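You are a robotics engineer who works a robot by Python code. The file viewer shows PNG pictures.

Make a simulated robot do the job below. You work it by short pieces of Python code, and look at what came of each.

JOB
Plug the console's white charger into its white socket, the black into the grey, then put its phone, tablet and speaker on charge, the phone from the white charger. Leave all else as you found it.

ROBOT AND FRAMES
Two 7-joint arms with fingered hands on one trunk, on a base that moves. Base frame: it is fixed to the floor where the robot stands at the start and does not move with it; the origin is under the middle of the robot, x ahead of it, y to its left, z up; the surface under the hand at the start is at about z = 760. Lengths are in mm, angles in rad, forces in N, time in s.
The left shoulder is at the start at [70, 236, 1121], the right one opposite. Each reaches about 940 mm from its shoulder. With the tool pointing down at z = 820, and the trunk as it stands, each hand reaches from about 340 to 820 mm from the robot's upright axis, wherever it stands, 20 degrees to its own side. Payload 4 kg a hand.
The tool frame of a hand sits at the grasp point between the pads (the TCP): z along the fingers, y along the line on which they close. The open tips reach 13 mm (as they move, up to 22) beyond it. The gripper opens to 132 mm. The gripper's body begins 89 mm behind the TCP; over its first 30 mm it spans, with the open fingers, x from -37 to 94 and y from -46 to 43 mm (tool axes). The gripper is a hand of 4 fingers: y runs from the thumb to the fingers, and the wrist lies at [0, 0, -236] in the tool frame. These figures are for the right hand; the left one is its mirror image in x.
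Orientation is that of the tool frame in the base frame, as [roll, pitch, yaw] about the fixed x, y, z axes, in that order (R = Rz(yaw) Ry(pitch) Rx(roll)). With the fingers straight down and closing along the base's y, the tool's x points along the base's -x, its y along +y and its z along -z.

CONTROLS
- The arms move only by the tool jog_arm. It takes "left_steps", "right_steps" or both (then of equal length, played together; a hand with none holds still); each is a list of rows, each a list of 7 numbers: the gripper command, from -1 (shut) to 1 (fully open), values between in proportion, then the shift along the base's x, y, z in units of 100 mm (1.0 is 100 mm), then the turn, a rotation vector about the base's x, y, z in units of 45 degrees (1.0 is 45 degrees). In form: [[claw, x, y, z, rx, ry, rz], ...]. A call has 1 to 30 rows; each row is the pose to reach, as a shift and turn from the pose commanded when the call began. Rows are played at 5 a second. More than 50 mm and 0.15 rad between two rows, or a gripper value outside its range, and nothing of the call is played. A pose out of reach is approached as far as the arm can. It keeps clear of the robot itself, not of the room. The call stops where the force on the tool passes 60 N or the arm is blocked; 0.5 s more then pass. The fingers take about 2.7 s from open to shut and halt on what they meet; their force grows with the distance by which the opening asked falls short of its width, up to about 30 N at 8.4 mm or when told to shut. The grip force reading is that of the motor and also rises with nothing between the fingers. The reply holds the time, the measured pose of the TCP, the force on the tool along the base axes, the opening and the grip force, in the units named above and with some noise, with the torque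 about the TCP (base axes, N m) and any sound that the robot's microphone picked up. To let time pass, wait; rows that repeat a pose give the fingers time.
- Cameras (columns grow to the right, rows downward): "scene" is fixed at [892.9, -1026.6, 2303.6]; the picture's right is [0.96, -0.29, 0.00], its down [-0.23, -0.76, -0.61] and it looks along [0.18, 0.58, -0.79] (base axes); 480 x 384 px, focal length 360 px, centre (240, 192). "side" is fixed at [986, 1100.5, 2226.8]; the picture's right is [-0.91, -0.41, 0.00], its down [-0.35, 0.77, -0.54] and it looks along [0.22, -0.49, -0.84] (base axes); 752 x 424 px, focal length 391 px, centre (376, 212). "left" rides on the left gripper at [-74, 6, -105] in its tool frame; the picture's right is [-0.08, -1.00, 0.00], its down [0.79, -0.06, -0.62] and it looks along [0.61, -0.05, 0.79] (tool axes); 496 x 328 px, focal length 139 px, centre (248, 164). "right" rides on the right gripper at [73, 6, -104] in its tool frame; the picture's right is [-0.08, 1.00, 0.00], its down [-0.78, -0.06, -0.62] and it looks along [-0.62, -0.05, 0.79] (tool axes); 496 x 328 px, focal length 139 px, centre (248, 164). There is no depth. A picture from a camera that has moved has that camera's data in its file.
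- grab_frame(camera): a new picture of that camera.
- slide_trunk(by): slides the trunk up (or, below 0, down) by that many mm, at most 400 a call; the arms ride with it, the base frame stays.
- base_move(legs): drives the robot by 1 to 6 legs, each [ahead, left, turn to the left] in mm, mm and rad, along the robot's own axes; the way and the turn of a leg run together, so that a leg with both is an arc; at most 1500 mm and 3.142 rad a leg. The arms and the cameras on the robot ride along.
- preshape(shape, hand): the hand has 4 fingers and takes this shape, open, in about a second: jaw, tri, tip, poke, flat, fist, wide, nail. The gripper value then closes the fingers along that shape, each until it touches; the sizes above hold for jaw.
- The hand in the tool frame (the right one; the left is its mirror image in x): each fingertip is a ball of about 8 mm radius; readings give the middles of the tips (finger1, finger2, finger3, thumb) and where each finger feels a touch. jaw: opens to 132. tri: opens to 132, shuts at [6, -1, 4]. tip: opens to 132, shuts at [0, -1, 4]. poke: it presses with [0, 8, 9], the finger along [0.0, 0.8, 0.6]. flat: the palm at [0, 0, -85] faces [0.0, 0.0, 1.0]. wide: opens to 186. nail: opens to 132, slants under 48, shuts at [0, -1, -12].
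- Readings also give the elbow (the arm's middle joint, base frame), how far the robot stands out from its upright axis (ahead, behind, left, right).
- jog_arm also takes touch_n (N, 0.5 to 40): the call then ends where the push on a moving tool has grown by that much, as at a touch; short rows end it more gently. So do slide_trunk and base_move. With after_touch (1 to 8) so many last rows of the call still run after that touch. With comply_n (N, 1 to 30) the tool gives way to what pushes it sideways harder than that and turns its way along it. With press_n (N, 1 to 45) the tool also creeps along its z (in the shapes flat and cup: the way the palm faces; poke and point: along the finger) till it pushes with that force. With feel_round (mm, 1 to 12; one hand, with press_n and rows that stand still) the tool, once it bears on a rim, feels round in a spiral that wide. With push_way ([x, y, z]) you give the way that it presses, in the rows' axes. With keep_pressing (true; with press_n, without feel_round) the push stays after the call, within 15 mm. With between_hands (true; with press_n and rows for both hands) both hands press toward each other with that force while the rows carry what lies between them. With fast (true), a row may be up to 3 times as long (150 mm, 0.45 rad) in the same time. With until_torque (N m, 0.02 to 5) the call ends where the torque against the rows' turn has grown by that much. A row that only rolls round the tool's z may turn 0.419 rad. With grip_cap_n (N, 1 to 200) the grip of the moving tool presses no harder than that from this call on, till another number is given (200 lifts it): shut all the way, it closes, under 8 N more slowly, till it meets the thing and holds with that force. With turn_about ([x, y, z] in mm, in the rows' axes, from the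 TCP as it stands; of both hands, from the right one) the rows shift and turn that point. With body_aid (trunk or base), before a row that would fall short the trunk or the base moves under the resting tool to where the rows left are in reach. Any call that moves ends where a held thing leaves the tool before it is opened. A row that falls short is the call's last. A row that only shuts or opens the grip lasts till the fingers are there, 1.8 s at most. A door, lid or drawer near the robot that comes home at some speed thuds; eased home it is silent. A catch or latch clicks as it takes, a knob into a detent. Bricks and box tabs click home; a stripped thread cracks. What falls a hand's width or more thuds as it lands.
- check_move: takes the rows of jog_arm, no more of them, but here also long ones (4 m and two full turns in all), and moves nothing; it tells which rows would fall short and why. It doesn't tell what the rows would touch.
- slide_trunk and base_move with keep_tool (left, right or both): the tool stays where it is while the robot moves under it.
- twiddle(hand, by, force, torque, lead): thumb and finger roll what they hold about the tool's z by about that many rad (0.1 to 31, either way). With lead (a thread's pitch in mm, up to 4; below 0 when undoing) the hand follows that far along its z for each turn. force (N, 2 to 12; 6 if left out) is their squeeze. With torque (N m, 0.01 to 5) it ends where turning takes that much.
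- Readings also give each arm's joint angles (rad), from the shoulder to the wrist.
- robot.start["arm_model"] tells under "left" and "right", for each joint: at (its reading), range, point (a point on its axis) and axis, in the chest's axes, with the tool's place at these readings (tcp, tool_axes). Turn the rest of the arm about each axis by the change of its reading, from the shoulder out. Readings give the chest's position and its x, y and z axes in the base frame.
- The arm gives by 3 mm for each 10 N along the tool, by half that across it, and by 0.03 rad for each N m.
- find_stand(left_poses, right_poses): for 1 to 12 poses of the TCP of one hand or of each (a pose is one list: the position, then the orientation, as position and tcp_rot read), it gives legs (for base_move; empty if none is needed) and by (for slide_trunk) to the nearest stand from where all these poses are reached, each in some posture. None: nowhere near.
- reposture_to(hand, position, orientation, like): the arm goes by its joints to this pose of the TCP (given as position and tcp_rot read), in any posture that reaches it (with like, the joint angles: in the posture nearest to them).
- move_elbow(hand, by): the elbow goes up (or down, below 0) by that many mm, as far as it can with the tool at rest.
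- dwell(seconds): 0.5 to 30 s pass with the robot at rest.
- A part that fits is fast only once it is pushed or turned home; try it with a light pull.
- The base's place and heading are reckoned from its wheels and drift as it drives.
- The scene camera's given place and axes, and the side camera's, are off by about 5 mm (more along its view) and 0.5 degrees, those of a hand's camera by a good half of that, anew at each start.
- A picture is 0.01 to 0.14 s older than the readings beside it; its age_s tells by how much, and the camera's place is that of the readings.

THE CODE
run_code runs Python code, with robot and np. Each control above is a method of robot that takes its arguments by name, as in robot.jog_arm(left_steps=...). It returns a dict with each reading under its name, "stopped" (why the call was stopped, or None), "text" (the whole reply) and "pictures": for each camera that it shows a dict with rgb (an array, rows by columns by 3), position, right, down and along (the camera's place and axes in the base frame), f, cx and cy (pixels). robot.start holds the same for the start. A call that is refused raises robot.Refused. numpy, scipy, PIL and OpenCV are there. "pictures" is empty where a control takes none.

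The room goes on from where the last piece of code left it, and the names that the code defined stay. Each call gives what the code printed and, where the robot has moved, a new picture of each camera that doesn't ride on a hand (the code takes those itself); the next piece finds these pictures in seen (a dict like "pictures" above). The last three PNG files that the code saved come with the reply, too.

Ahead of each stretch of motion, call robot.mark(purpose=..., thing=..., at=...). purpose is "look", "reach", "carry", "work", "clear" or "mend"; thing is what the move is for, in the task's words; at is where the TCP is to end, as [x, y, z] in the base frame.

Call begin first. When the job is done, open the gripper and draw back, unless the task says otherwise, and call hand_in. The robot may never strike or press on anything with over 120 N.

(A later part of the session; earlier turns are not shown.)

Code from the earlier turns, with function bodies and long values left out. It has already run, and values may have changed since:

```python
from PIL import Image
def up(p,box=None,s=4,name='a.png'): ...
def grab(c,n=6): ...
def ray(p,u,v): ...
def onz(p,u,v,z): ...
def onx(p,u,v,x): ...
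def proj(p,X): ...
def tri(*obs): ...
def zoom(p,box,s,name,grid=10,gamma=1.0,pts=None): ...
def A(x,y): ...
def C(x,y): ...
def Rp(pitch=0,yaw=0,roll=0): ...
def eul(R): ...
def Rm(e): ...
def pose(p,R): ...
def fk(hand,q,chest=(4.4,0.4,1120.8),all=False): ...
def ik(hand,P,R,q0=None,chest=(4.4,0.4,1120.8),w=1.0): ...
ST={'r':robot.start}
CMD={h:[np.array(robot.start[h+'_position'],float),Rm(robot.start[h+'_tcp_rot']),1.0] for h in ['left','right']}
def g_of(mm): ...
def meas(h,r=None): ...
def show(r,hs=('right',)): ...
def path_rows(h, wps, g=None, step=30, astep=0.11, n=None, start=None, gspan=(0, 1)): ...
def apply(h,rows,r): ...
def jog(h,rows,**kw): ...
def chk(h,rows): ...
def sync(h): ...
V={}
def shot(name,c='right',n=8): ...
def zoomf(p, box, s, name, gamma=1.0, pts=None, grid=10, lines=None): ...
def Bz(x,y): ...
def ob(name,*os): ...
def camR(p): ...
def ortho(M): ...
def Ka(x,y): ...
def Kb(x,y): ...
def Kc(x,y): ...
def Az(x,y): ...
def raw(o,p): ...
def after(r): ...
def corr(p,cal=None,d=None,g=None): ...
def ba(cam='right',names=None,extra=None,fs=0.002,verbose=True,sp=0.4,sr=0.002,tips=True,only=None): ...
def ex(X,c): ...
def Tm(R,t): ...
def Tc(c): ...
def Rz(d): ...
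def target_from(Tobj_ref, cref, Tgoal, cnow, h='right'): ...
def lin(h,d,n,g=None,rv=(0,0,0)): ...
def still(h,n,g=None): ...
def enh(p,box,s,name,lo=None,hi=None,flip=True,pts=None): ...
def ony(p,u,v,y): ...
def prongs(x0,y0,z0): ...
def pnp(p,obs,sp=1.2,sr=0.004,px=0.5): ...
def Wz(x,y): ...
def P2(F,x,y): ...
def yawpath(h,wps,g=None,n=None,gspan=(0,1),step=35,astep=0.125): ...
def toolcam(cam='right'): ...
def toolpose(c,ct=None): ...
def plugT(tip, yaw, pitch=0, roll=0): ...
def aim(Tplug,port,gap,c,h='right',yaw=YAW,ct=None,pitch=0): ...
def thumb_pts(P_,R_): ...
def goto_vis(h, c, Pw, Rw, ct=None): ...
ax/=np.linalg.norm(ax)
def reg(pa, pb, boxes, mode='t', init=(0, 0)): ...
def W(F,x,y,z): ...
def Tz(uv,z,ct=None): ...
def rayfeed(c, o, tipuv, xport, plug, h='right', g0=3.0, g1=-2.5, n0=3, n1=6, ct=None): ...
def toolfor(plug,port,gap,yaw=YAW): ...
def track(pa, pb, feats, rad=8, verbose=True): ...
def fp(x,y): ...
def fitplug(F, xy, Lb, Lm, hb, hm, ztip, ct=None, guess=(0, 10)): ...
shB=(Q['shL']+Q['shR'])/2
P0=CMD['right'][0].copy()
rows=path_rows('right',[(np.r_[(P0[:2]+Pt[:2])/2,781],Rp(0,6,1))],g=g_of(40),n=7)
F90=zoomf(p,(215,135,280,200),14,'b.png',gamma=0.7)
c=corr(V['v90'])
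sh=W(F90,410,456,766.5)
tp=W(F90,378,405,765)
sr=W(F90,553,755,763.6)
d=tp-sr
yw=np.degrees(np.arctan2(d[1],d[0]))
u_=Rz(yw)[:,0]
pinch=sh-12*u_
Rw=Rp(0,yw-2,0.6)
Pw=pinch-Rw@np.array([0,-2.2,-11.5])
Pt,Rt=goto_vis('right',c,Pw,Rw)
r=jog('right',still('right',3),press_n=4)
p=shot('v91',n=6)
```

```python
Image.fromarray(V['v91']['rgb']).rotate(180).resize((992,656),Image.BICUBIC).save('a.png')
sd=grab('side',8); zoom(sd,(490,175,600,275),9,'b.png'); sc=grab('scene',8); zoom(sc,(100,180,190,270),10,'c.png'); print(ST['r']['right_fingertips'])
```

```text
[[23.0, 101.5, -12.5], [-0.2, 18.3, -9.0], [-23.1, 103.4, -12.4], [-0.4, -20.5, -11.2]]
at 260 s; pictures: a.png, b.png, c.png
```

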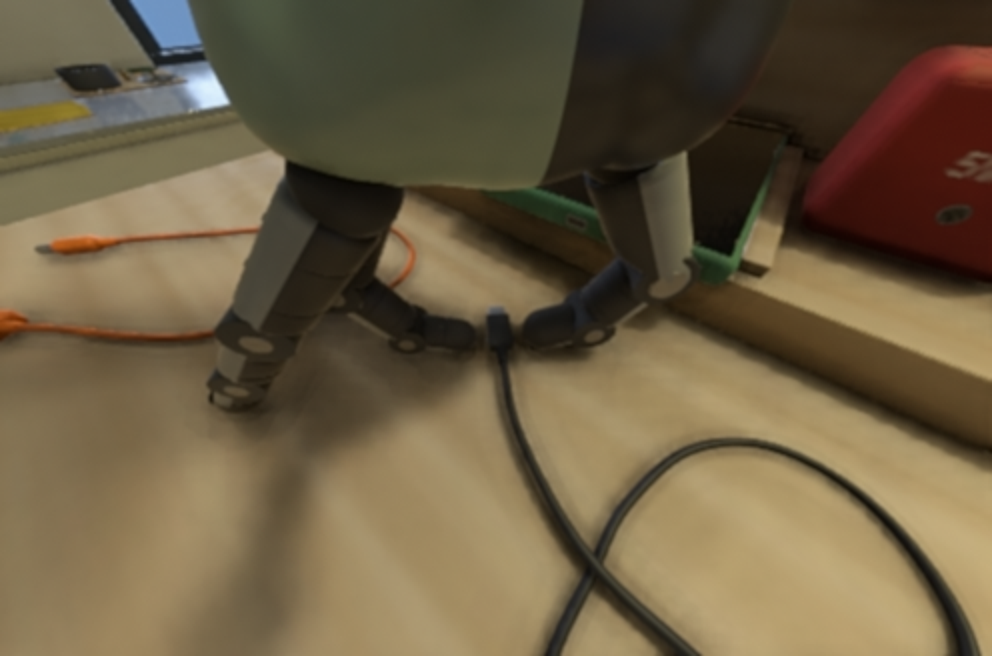

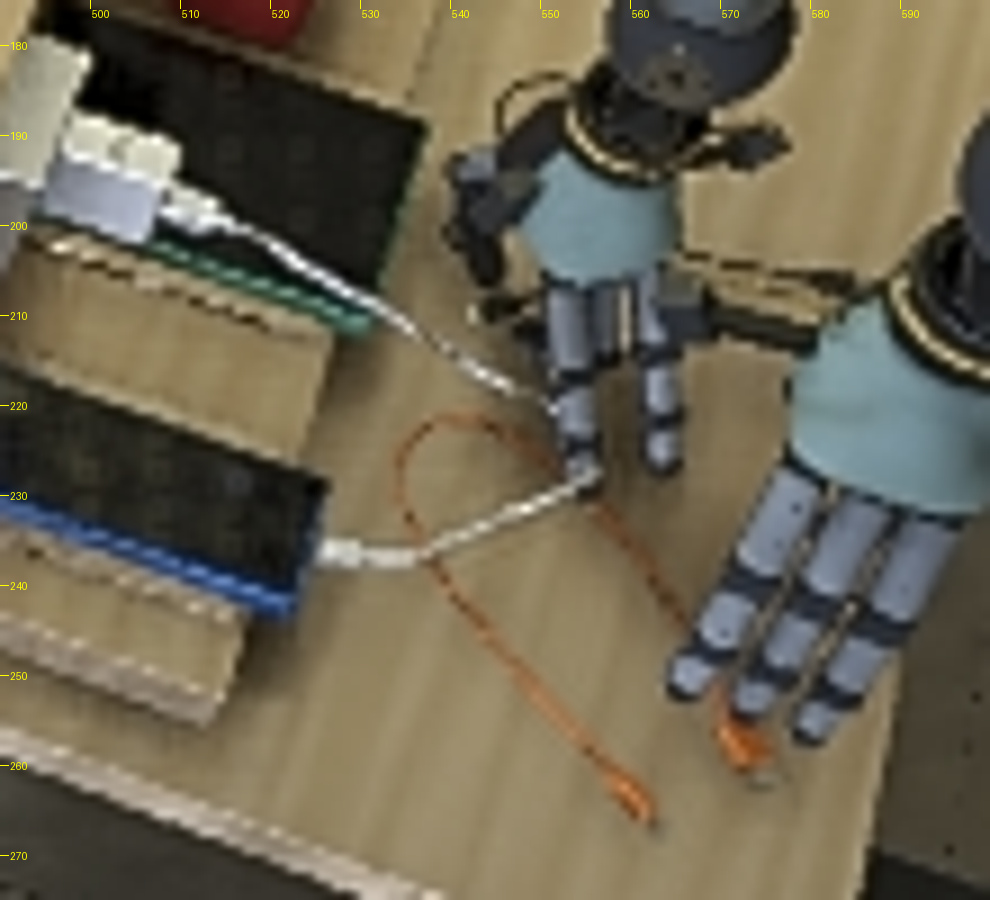

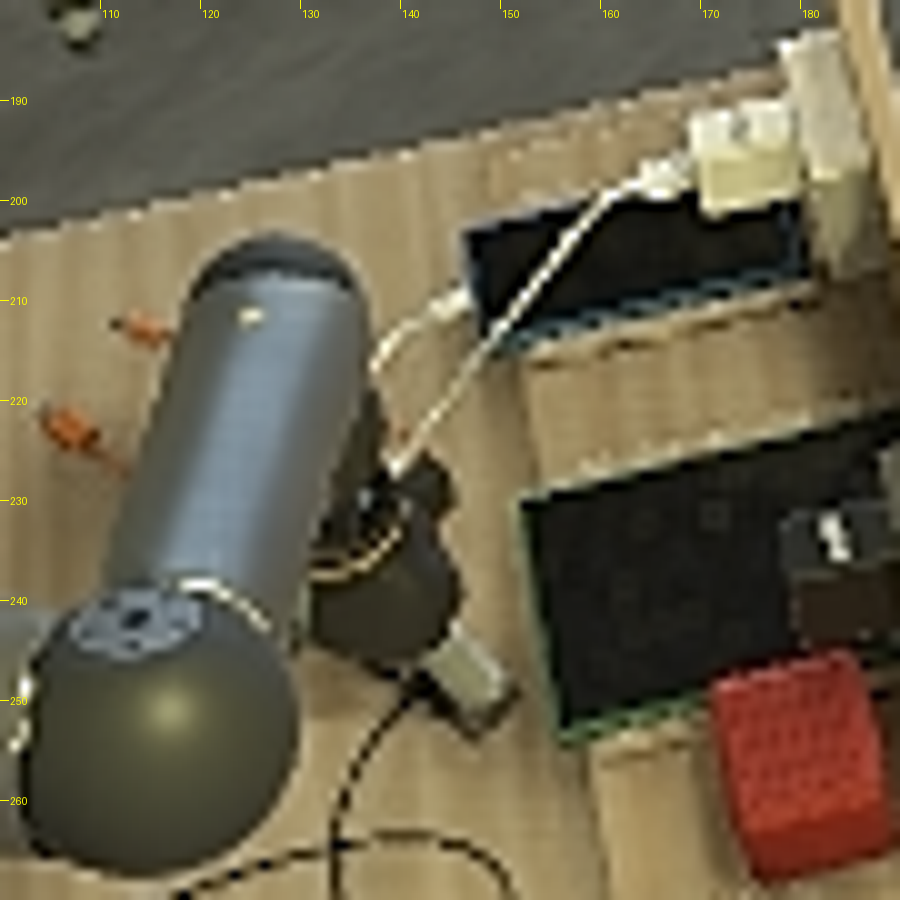

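```python
r=jog('right',lin('right',[0,0,0],1,g_of(19),rv=Rz(41.6)@np.array([1.2,0,0]))+lin('right',[0,0,0],1,-1,rv=Rz(41.6)@np.array([1.2,0,0]))*2,press_n=6,grip_cap_n=24); print(r['right_fingertips'])
p=shot('v92',n=4); F92=zoomf(p,(215,135,280,200),14,'a.png',gamma=0.7)
robot.mark(purpose='carry',thing="black cable's first plug to the tablet",at=[716,-88,793])
P,R=meas('right'); CMD['right'][0]=P+[0,0,-1.5]; CMD['right'][1]=R
rows=path_rows('right',[(P+[2,1,9],Rp(0,39,0.8)),([699,-88,782],Rp(-1,18,2)),([716,-88.5,793],Rp(-3,0,4.5))],g=-1,n=11)
r=jog('right',rows); print(r['right_fingertips'])
p=shot('v93',n=10); F93=enh(p,(222,140,272,195),17,'c.png')
sd=grab('side',8); zoom(sd,(490,175,600,275),9,'b.png')
```

```text
t 261.2 stopped None
right [684.7 -89.9 756.8] pitch,roll,yaw [ 0.06  0.15 41.57] F [3.7, 2.0, 2.0] T [0.13, 0.17, -0.36] open 7.6 gf 24.0 q [1.593, 0.466, -2.037, 1.946, -1.131, -0.145, 0.716]
  | left_mean force: [-0.13, 0.05, 0.12]
  | right_mean force: [2.83, 2.57, 5.62]
  | right_touch: [-, [0.1, 4.7, -7.6], -, [-0.1, -8.4, -9.2]]
  | right joints allow a turn about the tool's z of: [2.269, -3.84]
[[23.0, 101.5, -12.5], [-0.6, 11.6, -11.7], [-23.3, 102.6, -12.1], [-0.1, -13.7, -11.8]]
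t 264.1 stopped None
right [715.8 -91.1 792.3] pitch,roll,yaw [-2.82  4.33  0.57] F [0.9, -0.7, 0.1] T [-0.02, 0.04, 0.03] open 4.2 gf 23.9 q [1.585, 0.541, -1.904, 1.866, -1.192, -0.016, 1.293]
  | right_touch: [-, [0.3, 4.8, -5.7], -, [-0.3, -6.4, -6.6]]
  | right joints allow a turn about the tool's z of: [1.745, -4.538]
[[22.8, 85.6, 0.1], [0.8, 9.6, -10.1], [-23.0, 81.0, 2.9], [-0.4, -12.7, -11.2]]
at 264 s; pictures: scene, side, a.png, c.png, b.png
```

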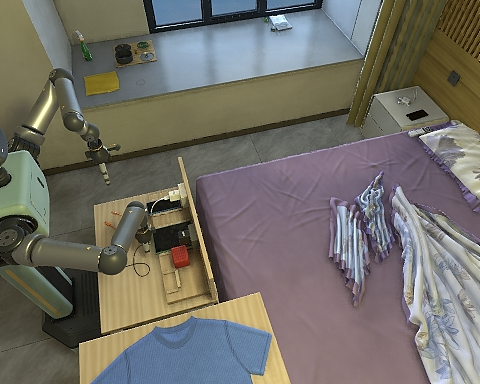

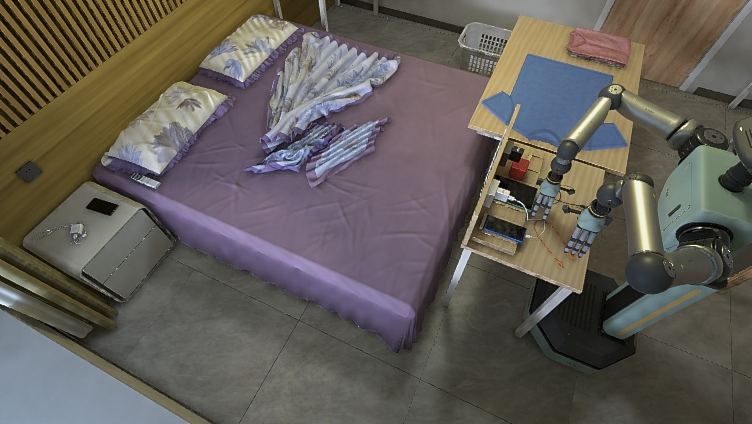

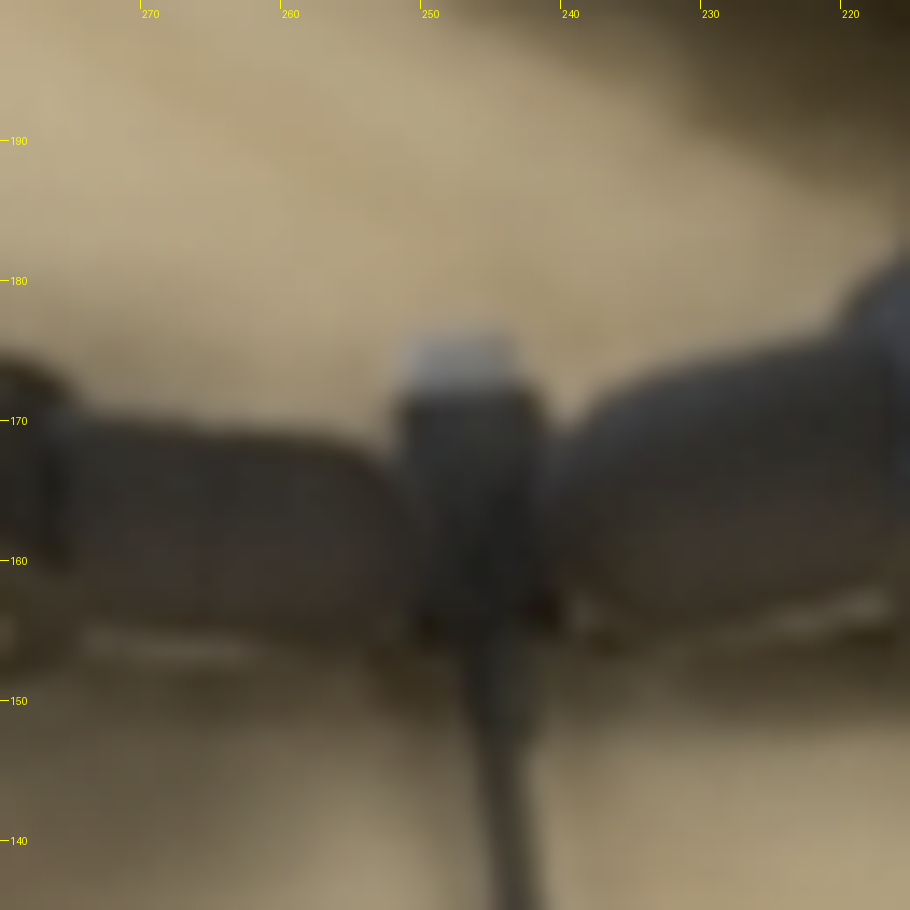

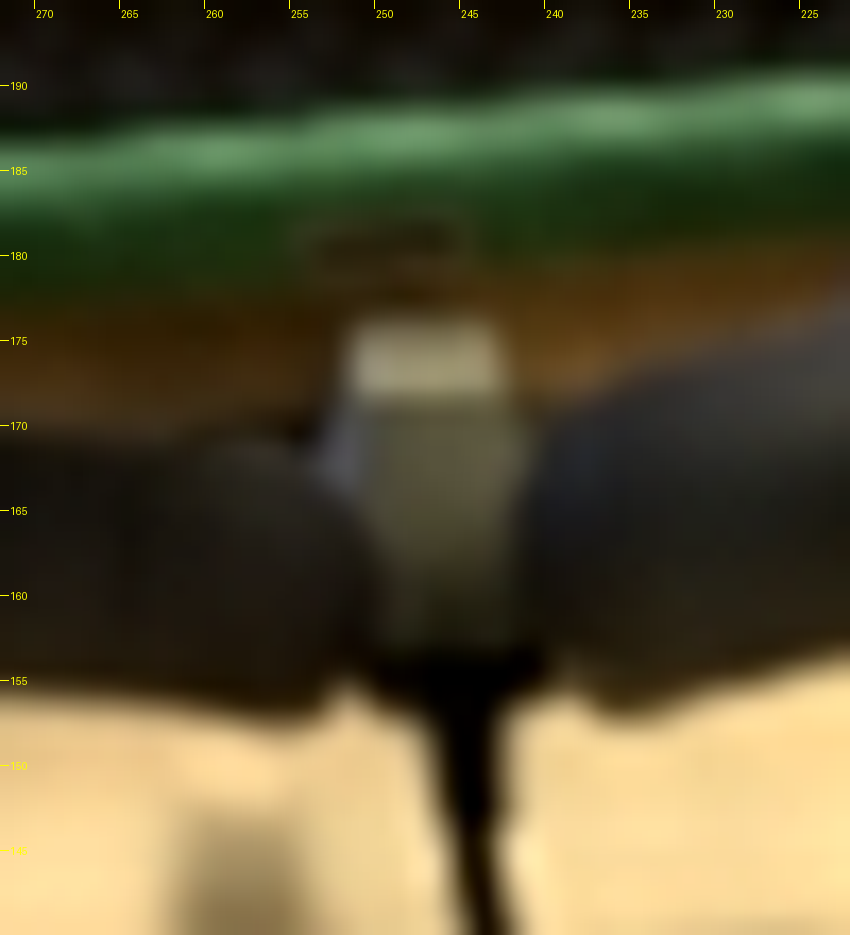

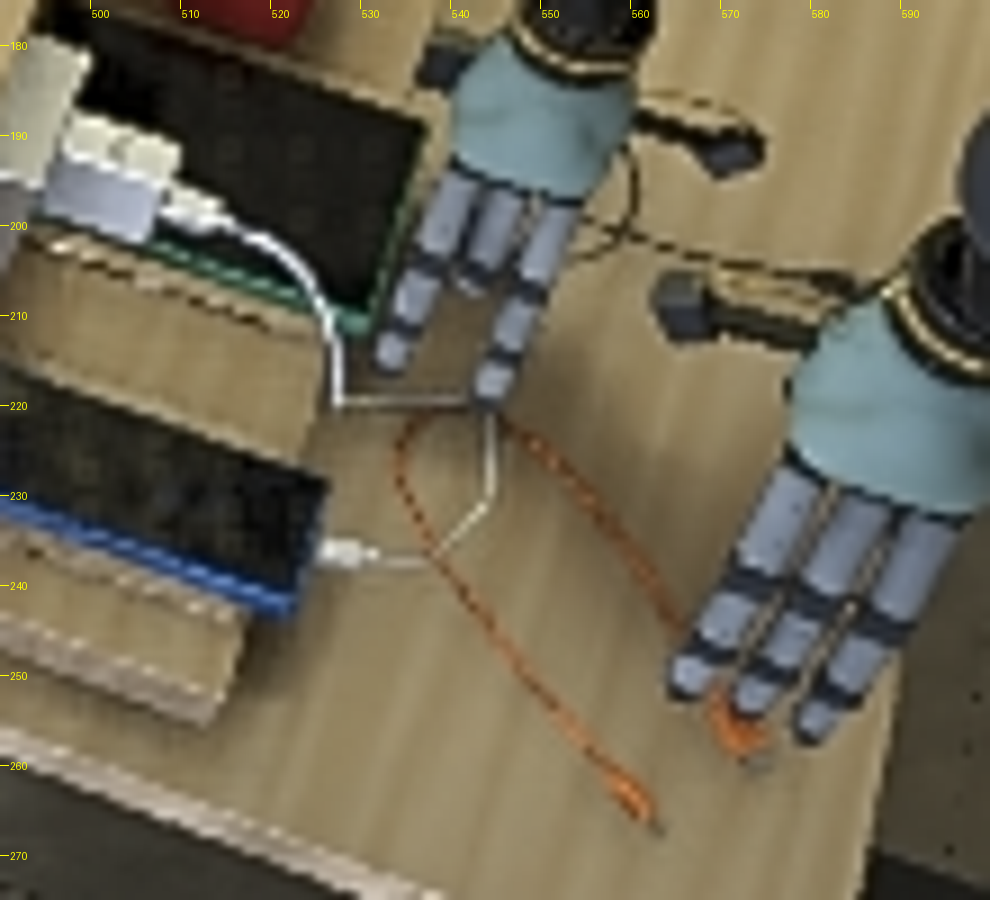

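```python
c=corr(V['v93']); o93=F93(388,250); print(toolpose(c)[:3,3].round(1),onx(c,*o93[1:],749).round(1))
T=fitplug(F93,[(425,320),(437,399),(458,650)],17.2,7.0,6.0,2.5,-6.8)
PLUGB=T
robot.mark(purpose='work',thing="black cable's first plug into the tablet",at=[730,-89,792])
rows=rayfeed(c,o93,(246.9,175.35),748.0,PLUGB,g0=2.5,g1=-2.5,n0=3,n1=5)
r=jog('right',rows,touch_n=1.5)
p=shot('v94',n=10); F94=enh(p,(222,150,272,200),18,'c.png')
feats93=[(*fp(768,250),789),(*fp(900,243),789),(*fp(735,195),794),(*fp(835,197),794),(*fp(940,262),786.5),(*fp(195,295),797),(*fp(95,315),796),(*fp(500,283),800,7),(*fp(440,287),800),(*fp(560,278),800),(*fp(715,160),('x',823))]
c94=track(V['v93'],V['v94'],feats93); print(proj(c94,onx(c,*o93[1:],748.5)).round(2))
Image.fromarray(V['v93']['rgb']).rotate(180).resize((992,656),Image.BICUBIC).save('a.png')
```

```text
[716.3 -90.3 792.7] [749.  -91.4 793.2]
tip [-20.7  -3.   -6.8] yaw,pitch [-0.3  3.8] res [-0.1 -0.1  0.1  0.2 -0.  -0.1  0. ]
tip [-20.7  -3.   -6.8] port-tip [10.66  2.07 -3.99] ray [ 1.    0.01 -1.19] a [ 8.15  2.03 -1.01] b [13.16  2.1  -6.96]
t 266.0 stopped stopped in row 7 (right hand): the force on the tool changed by as much as was asked; the commanded pose now lies on the row's line, as far along as the tool got
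right [726.6 -88.2 790.6] pitch,roll,yaw [-2.82  4.33  0.68] F [-0.2, 1.3, -0.1] T [-0.03, 0.02, 0.02] open 3.8 gf 23.8 q [1.58, 0.524, -1.904, 1.824, -1.19, -0.007, 1.267]
  | right_touch: [-, [0.3, 4.7, -6.3], -, [0.1, -7.4, -5.6]]
  | right joints allow a turn about the tool's z of: [1.745, -4.538]
  | stopped in row 7 (right hand): the force on the tool changed by as much as was asked; the commanded pose now lies on the row's line, as far along as the tool got
track [ 2.4  -0.23  0.22] [ 0.43 -0.14 -0.03] rms 0.559
[245.51 175.99]
at 266 s; pictures: scene, side, c.png, a.png
```

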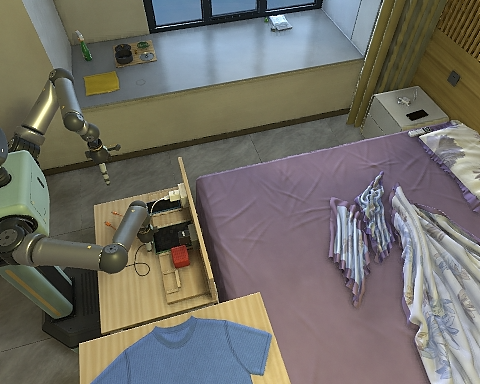

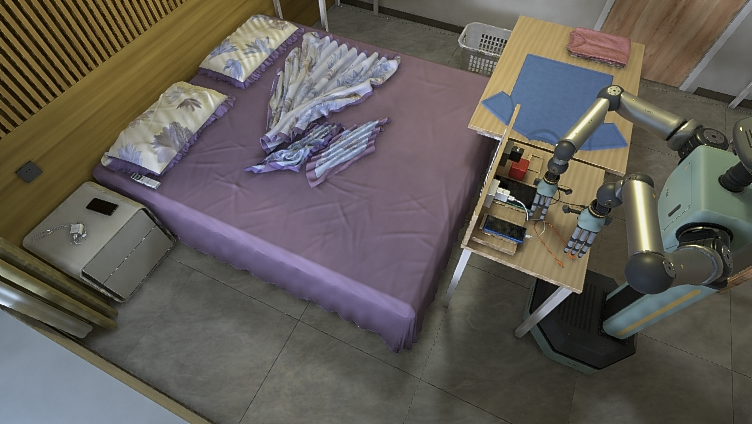

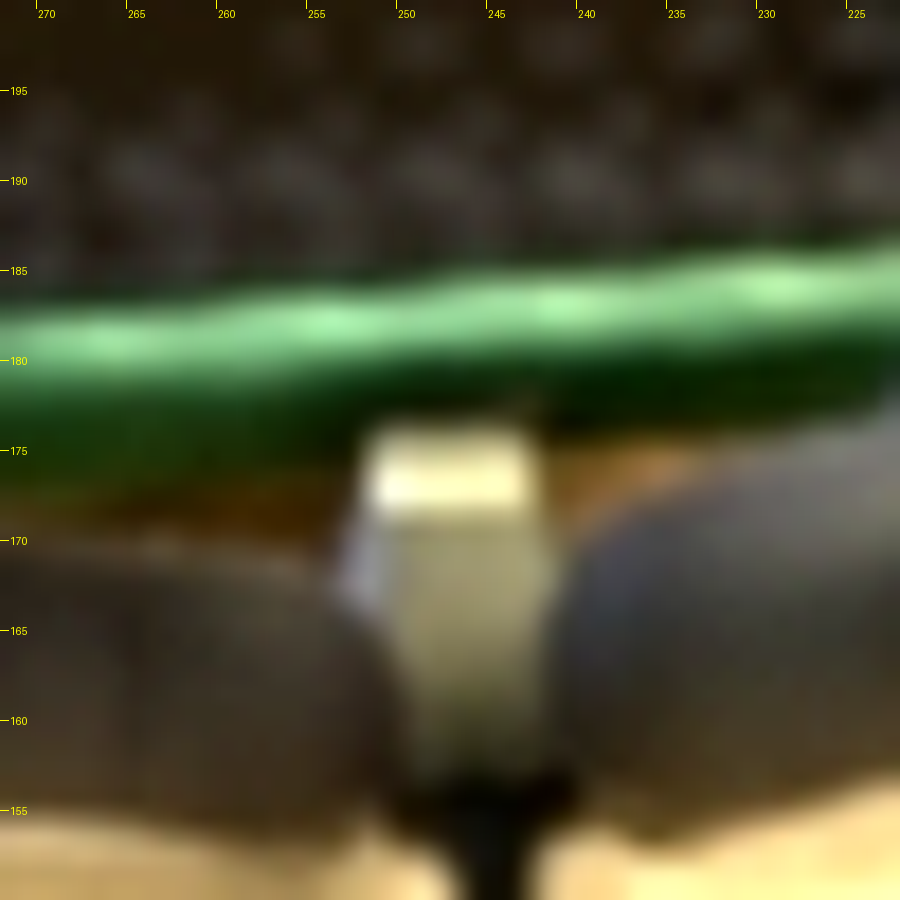

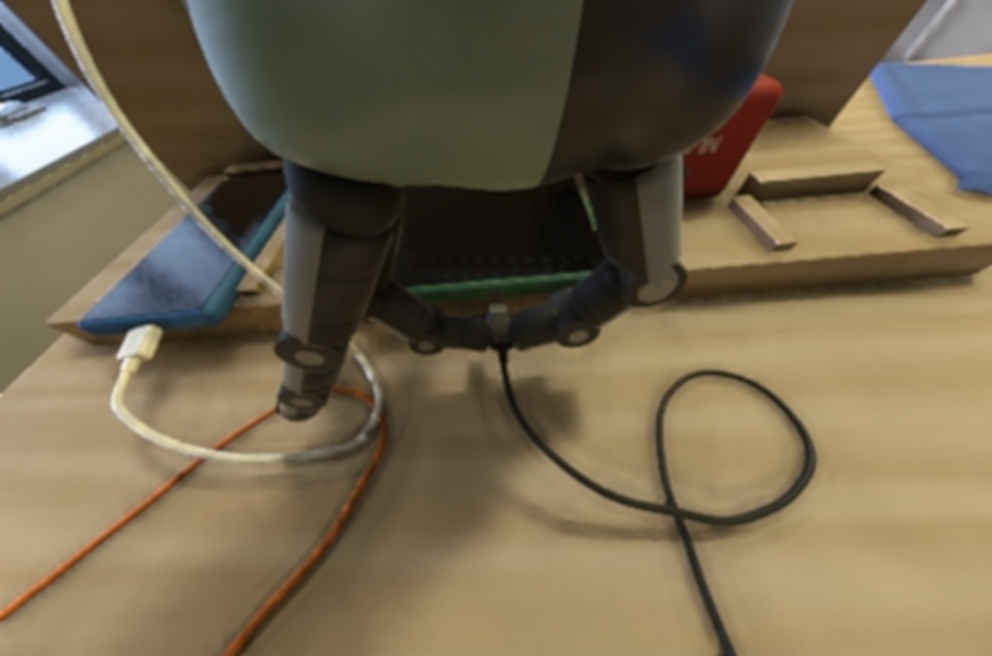

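```python
rows=[[-1,0.002,-0.014,0.005,0,0,0]]*2
r=jog('right',rows)
r=jog('right',still('right',8,-1),press_n=8,push_way=ax.tolist())
p=shot('v95',n=10); F95=enh(p,(222,150,272,200),18,'c.png')
c95=track(V['v93'],V['v95'],feats93); print(proj(c95,onx(c,*o93[1:],748.5)).round(2))
for k in ['v94','v95']:
    a=V[k]['rgb'].astype(float); print(k,a[167:186,244:250,1].mean(1).round(0))
```

```text
t 266.4 stopped None
right [725.4 -92.2 791. ] pitch,roll,yaw [-2.99  4.44  0.72] F [-0.8, 0.8, -0.5] T [0.0, 0.0, 0.08] open 3.8 gf 24.8 q [1.58, 0.529, -1.904, 1.824, -1.19, -0.005, 1.264]
  | right_touch: [-, [0.8, 5.1, -6.3], -, [-0.1, -6.3, -6.4]]
  | right joints allow a turn about the tool's z of: [1.745, -4.538]
t 268.2 stopped None
right [729.6 -89.9 791. ] pitch,roll,yaw [-3.05  4.38  0.89] F [-7.8, 0.4, 0.4] T [-0.03, -0.08, 0.02] open 3.9 gf 23.6 q [1.58, 0.52, -1.904, 1.801, -1.19, 0.005, 1.246]
  | left_mean force: [0.09, 0.15, 0.32]
  | right_mean force: [-5.27, 0.19, 0.12]
  | right_touch: [-, [-1.0, 5.2, -6.1], -, [-0.1, -7.1, -5.6]]
  | right joints allow a turn about the tool's z of: [1.745, -4.363]
track [-1.01 -1.9  -3.03] [ 0.34  0.77 -0.44] rms 0.714
[246.74 173.9 ]
v94 [52. 53. 53. 53. 66. 85. 84. 72. 54. 30. 17. 19. 26. 45. 66. 74. 64. 40. 25.]
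v95 [51. 51. 51. 55. 68. 78. 71. 52. 31. 24. 32. 47. 64. 70. 57. 36. 27. 25. 24.]
at 268 s; pictures: scene, side, c.png
```

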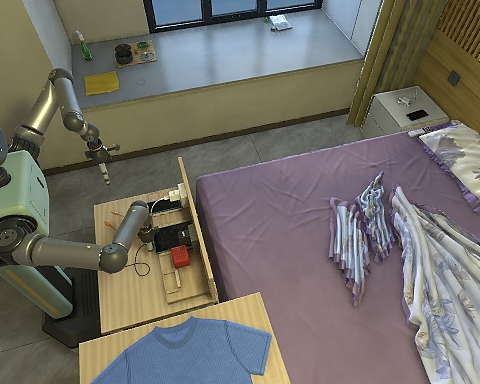

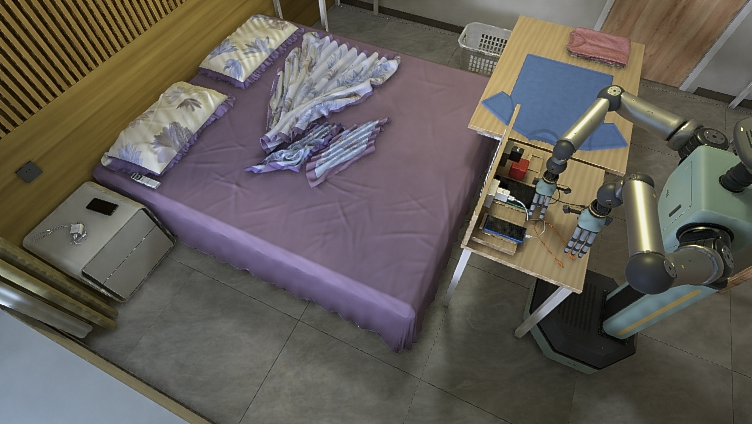

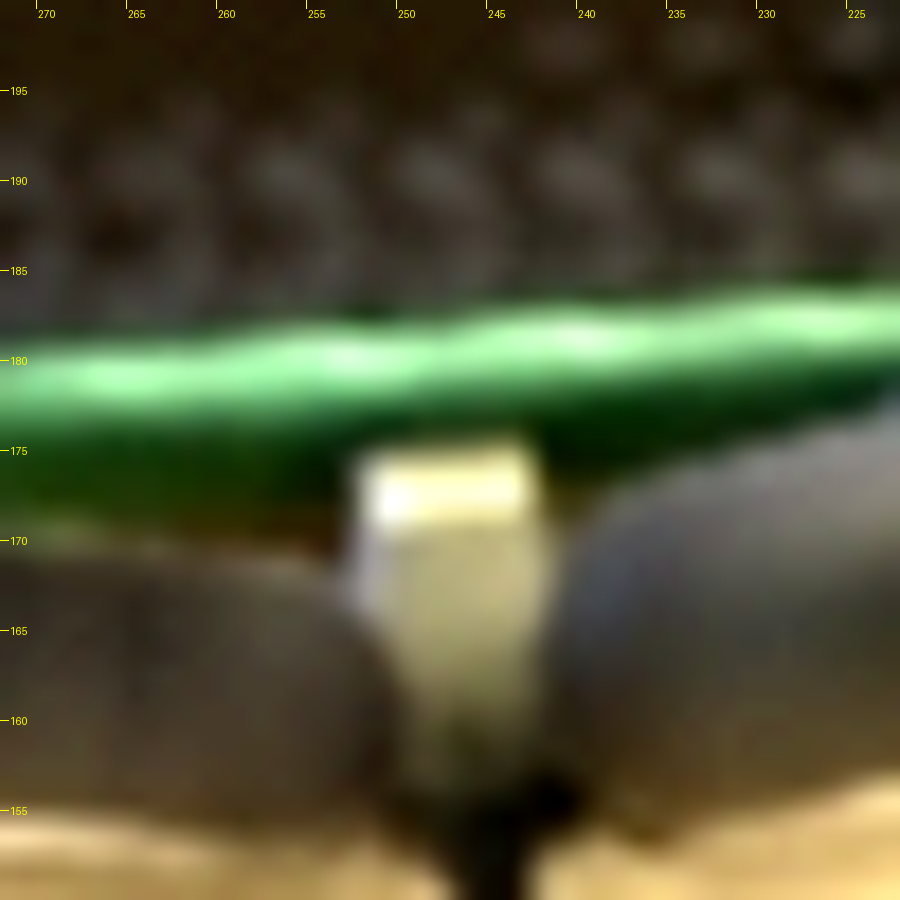

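```python
robot.mark(purpose='work',thing="black cable's first plug: change to a pad grip to press it home",at=[731,-91,798.5])
r=jog('right',[[-1,-0.03,0,0,0,0,0],[g_of(10),-0.036,0,0,0,0,0],[g_of(18),-0.036,0,0,0,0,0]])
p=shot('v96',n=8); F96=zoomf(p,(215,130,280,195),14,'b.png',gamma=0.6)
r=robot.preshape(shape='tip',hand='right'); ST['r']=r; CMD['right'][2]=1.0
rows=lin('right',[1.5,-1.5,7.5],4,g_of(60),rv=(-1,0,-1)); rows+=[[g_of(22),*rows[-1][1:]]]*5
for i,rw in enumerate(rows[:4]): rw[0]=g_of(132-22*(i+1))
r=jog('right',rows); print(r['right_fingertips'])
p=shot('v97',n=10); F97=zoomf(p,(215,125,280,190),14,'c.png',gamma=0.6)
```

```text
t 270.3 stopped None
right [729.3 -89.7 790.5] pitch,roll,yaw [-2.87  4.5   0.73] F [-0.2, 0.0, -0.6] T [0.01, 0.0, 0.01] open 17.5 gf 0.1 q [1.578, 0.524, -1.902, 1.808, -1.19, -0.002, 1.255]
  | right joints allow a turn about the tool's z of: [1.745, -4.538]
t 274.9 stopped None
right [731.8 -91.7 798.9] pitch,roll,yaw [-2.75  3.18 -0.19] F [0.6, -0.4, 0.3] T [-0.01, 0.0, 0.01] open 21.9 gf 0.0 q [1.593, 0.515, -1.895, 1.81, -1.218, 0.007, 1.285]
  | left_mean force: [-0.1, 0.23, 0.21]
  | right_mean force: [-0.17, -0.06, 0.01]
  | right joints allow a turn about the tool's z of: [1.745, -4.538]
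[[23.1, 98.5, -9.4], [-0.7, 19.2, 4.5], [-23.3, 102.1, -11.7], [0.8, -20.5, 3.6]]
at 275 s; pictures: scene, side, b.png, c.png
```

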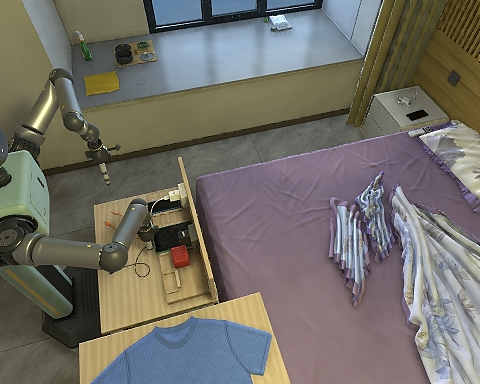

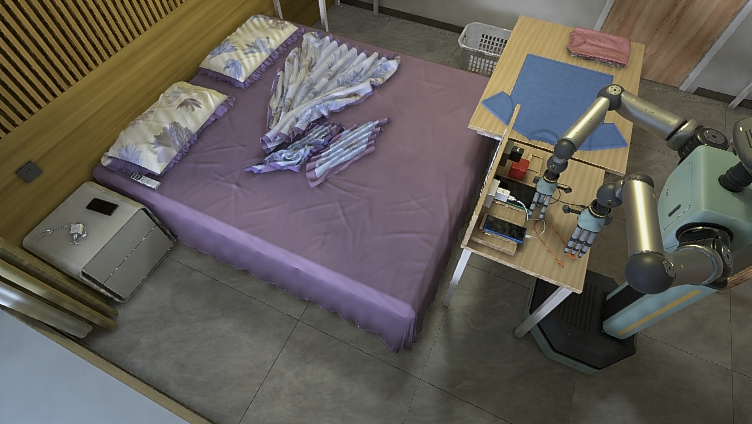

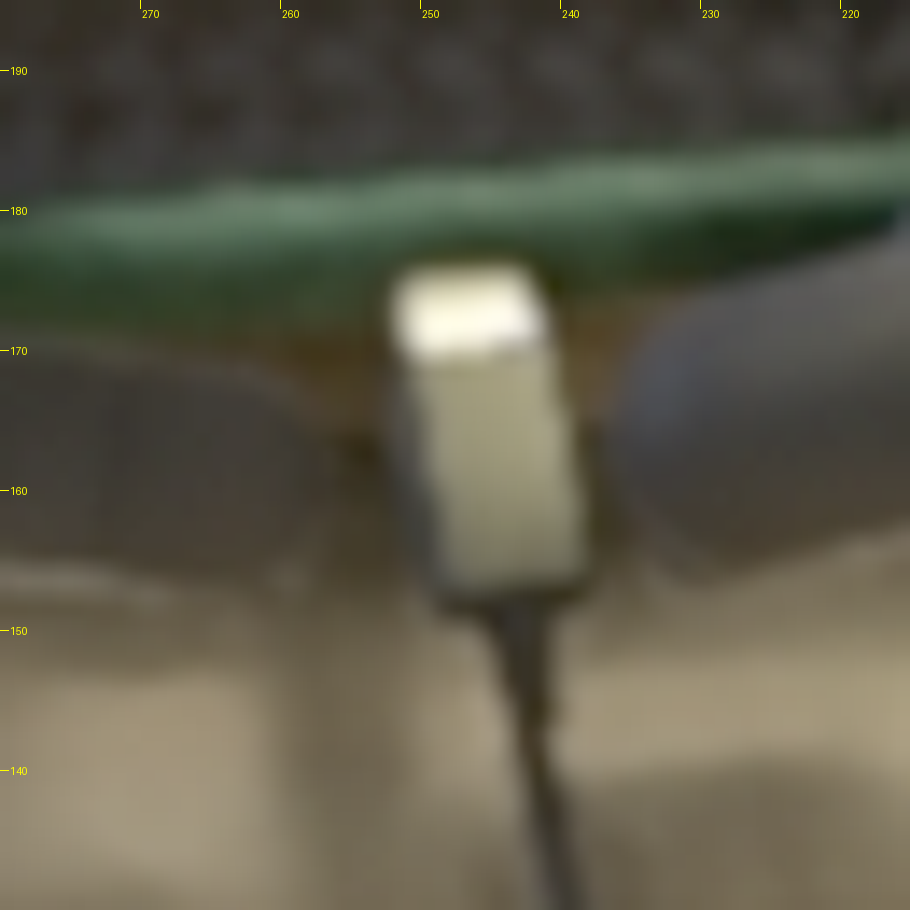

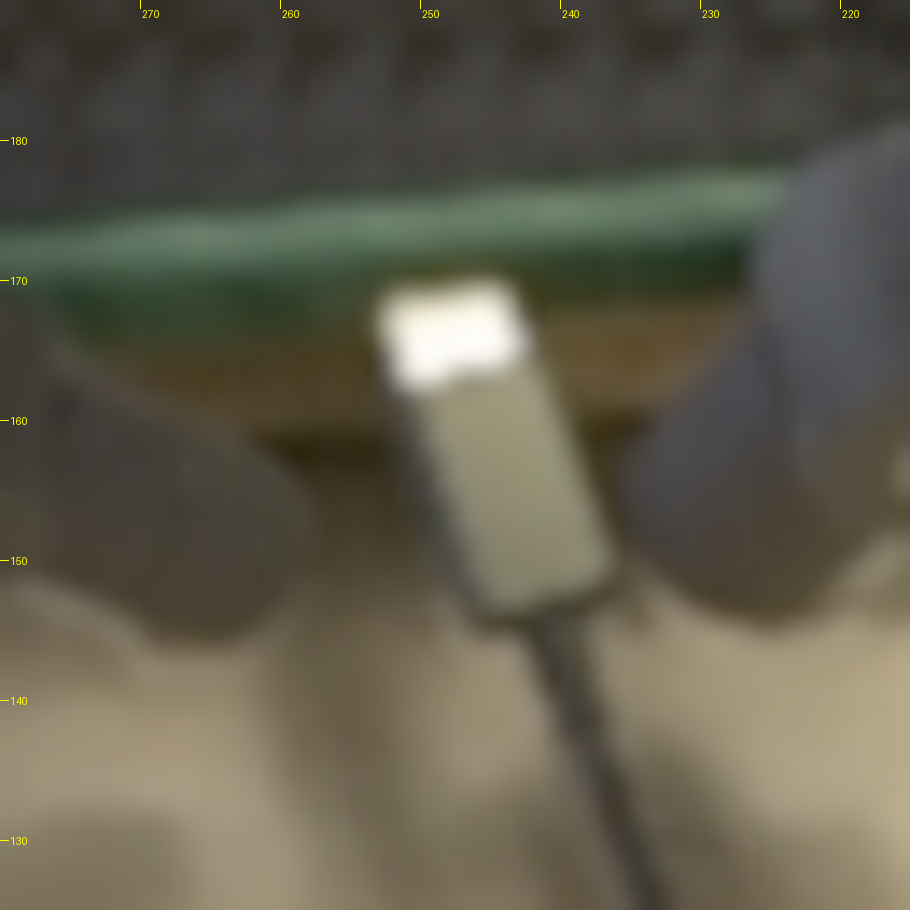

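```python
T96=fitplug(F96,[(461,268),(478,356),(513,585)],17.2,7.0,6.0,2.5,-7.0)
T97=fitplug(F97,[(445,289),(470,377),(550,592)],17.2,7.0,6.0,2.5,1.0)
for T in (T96,T97): print((T[:3,3]-T[:3,0]*17.5).round(1))
c97=track(V['v95'],V['v97'],[(*fp(790,262),789),(*fp(755,205),794),(*fp(860,200),794),(*fp(930,255),789),(*fp(195,315),797),(*fp(500,290),800,5),(*fp(440,296),800,6),(*fp(560,286),800,6),(*fp(725,160),('x',823))])
D=np.linalg.inv(toolpose(c97))@toolpose(corr(V['v95'])); print((D@np.array([-19.7,-3,-7,1])).round(1))
```

```text
tip [-20.5  -2.8  -7. ] yaw,pitch [ 4.4 20.5] res [-0.  -0.1  0.1  0.3 -0.  -0.2  0. ]
tip [-19.4  -0.9   1. ] yaw,pitch [19.7 38.5] res [ 0.3  0.  -0.4  0.1  0.1 -0.1  0. ]
[-4.1 -4.1 -0.8]
[-6.5 -5.6 11.9]
track [ 1.06 -0.74 -3.85] [ 0.32  0.78 -0.54] rms 0.368
[-18.9  -1.8   1.1   1. ]
at 275 s; pictures: none, as the robot has not moved
```

```python
dW=CMD['right'][1]@np.array([-3.5,-2.2,3.6]); print(dW)
rows=[[g_of(w),*(dW*f/100),0,0,0] for w,f in ((22,0.6),(18,1))]+[[-1,*(dW/100),0,0,0]]*2
r=jog('right',rows,grip_cap_n=28); print(r['right_fingertips'])
p=shot('v98',n=8); F98=zoomf(p,(215,125,280,190),14,'c.png',gamma=0.6)
```

```text
[ 3.30765799 -1.99617253 -3.88904793]
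t 276.6 stopped None
right [735.4 -94.4 793. ] pitch,roll,yaw [-2.75  3.18 -0.19] F [-1.5, 0.4, 0.9] T [0.0, -0.02, 0.03] open 15.0 gf 27.6 q [1.587, 0.511, -1.899, 1.791, -1.213, 0.005, 1.269]
  | left_mean force: [0.28, -0.1, -0.15]
  | right_mean force: [-0.71, 0.38, 0.01]
  | right_touch: [-, [-1.5, 6.5, 2.5], -, [0.9, -6.1, 1.9]]
  | right joints allow a turn about the tool's z of: [1.745, -4.538]
[[22.8, 86.6, -0.2], [-0.2, 11.3, 3.1], [-23.2, 85.2, -0.6], [0.5, -13.2, 1.4]]
at 277 s; pictures: scene, side, c.png
```

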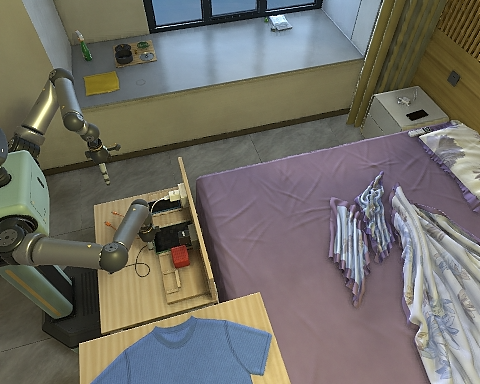

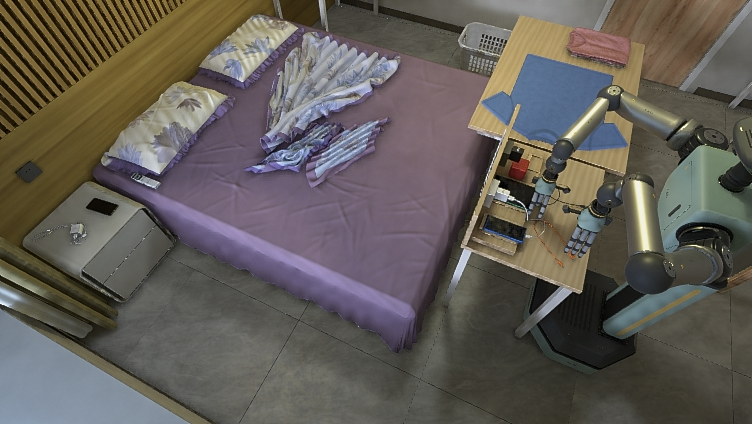

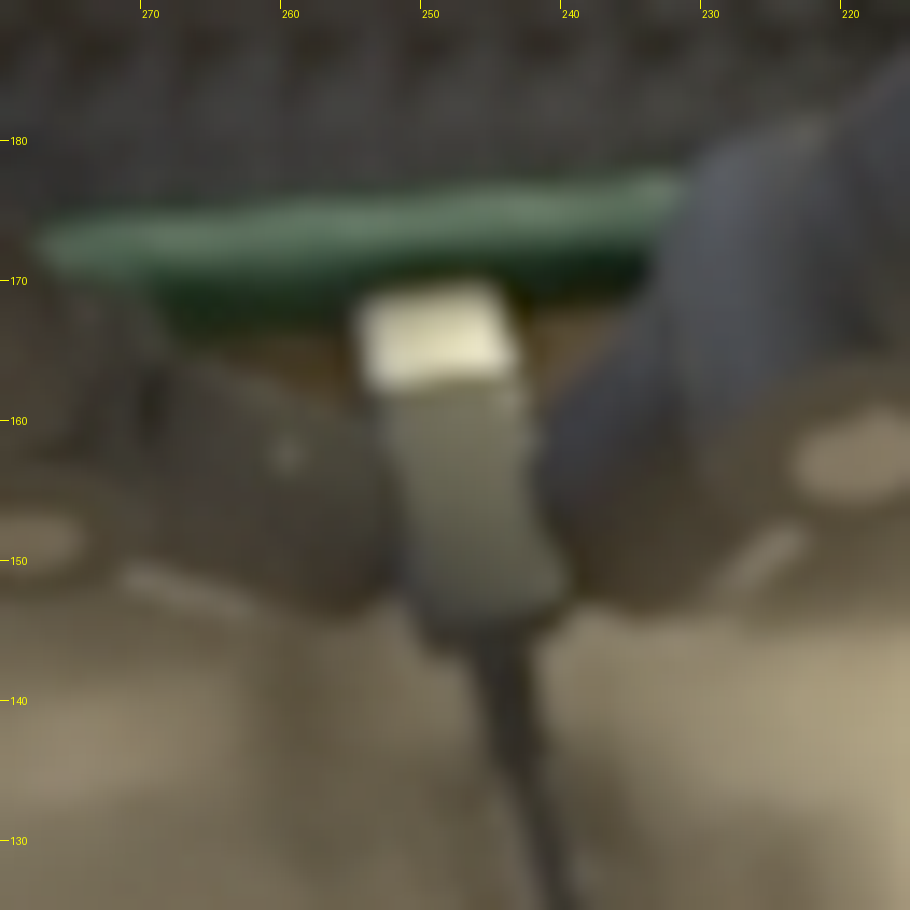

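```python
T98=fitplug(F98,[(428,291),(445,382),(497,610)],17.2,7.0,6.0,2.5,-3.3)
rows=[[-1,*(np.array(d)/100),0,0,rz/45] for d,rz in (([0,0,0],0),([0.1,0.7,1.6],-0.5),([0.2,1.4,3.2],-1),([0.2,2.0,4.6],-1.5))]
r=jog('right',rows,grip_cap_n=8); print(r['right_fingertips'])
p=shot('v99',n=8); F99=zoomf(p,(215,125,280,190),14,'b.png',gamma=0.6)
```

```text
tip [-14.9   0.2  -3.2] yaw,pitch [ 7.8 18.9] res [ 0.1 -0.2 -0.1  0.5  0.  -0.2  0. ]
t 277.8 stopped None
right [733.9 -91.6 797. ] pitch,roll,yaw [-2.98  3.12 -1.57] F [-2.8, -0.7, -0.3] T [0.03, 0.03, 0.03] open 13.4 gf 8.6 q [1.59, 0.511, -1.892, 1.794, -1.222, 0.01, 1.297]
  | right_touch: [-, [-0.7, 4.7, 3.7], [-22.8, 71.3, -1.8], [1.2, -6.7, 3.8]]
  | right joints allow a turn about the tool's z of: [1.745, -4.538]
[[22.9, 76.2, 4.0], [-0.1, 11.3, 4.3], [-23.1, 78.6, 3.1], [0.6, -13.4, 3.5]]
at 278 s; pictures: scene, side, b.png
```

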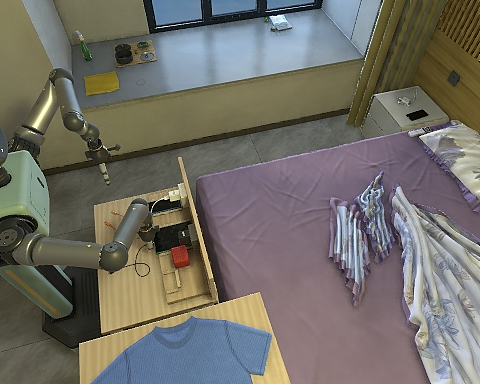

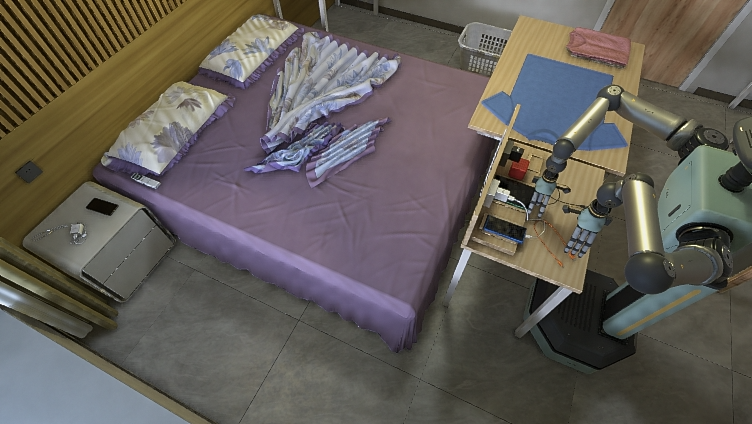

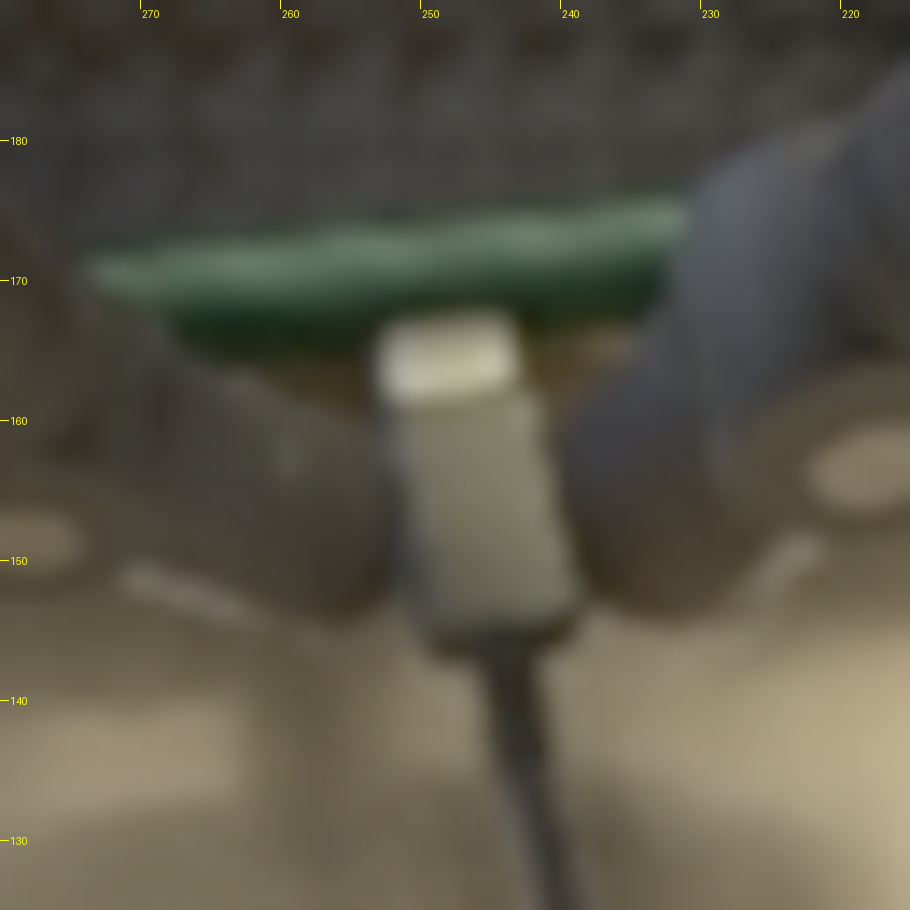

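```python
T99=fitplug(F99,[(447,316),(462,396),(502,610)],17.2,7.0,6.0,2.5,0.5)
r=jog('right',lin('right',[0,0.5,1.0],2,-1,rv=(1.0,0,0))+[lin('right',[0,0.5,1.0],1,-1,rv=(1.0,0,0))[0]],grip_cap_n=30)
r=jog('right',still('right',11,-1),press_n=15,push_way=ax.tolist()); print(r['right_fingertips'])
p=shot('v100',n=8); F100=zoomf(p,(215,125,280,190),14,'b.png',gamma=0.6)
```

```text
tip [-15.2  -1.4   0.5] yaw,pitch [4.7 8.6] res [ 0.  -0.2 -0.   0.4 -0.  -0.2  0. ]
t 278.6 stopped None
right [734.8 -92.2 798.6] pitch,roll,yaw [-2.93  4.15 -2.08] F [-0.9, -0.3, -2.2] T [-0.01, 0.03, -0.02] open 12.3 gf 29.9 q [1.587, 0.527, -1.885, 1.803, -1.211, 0.009, 1.297]
  | right_touch: [-, [0.5, 5.3, 3.2], [-22.6, 70.9, 0.1], [0.1, -5.8, 1.5]]
  | right joints allow a turn about the tool's z of: [1.745, -4.538]
t 281.0 stopped None
right [742.5 -92.  798.7] pitch,roll,yaw [-3.33  4.21 -1.65] F [-15.3, 0.5, -0.2] T [0.02, 0.02, 0.13] open 12.2 gf 29.7 q [1.585, 0.513, -1.887, 1.759, -1.213, 0.031, 1.264]
  | left_mean force: [0.11, -0.08, 0.08]
  | right_mean force: [-10.31, 0.06, -1.11]
  | right_touch: [-, [0.4, 6.3, 3.2], [-28.6, 78.2, 6.4], [-0.3, -7.6, 2.0]]
  | right joints allow a turn about the tool's z of: [1.745, -4.538]
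  | heard: snap
[[22.7, 77.9, 4.3], [0.6, 10.6, 3.0], [-23.1, 78.6, 3.1], [0.2, -11.6, 1.5]]
at 281 s; pictures: scene, side, b.png
```

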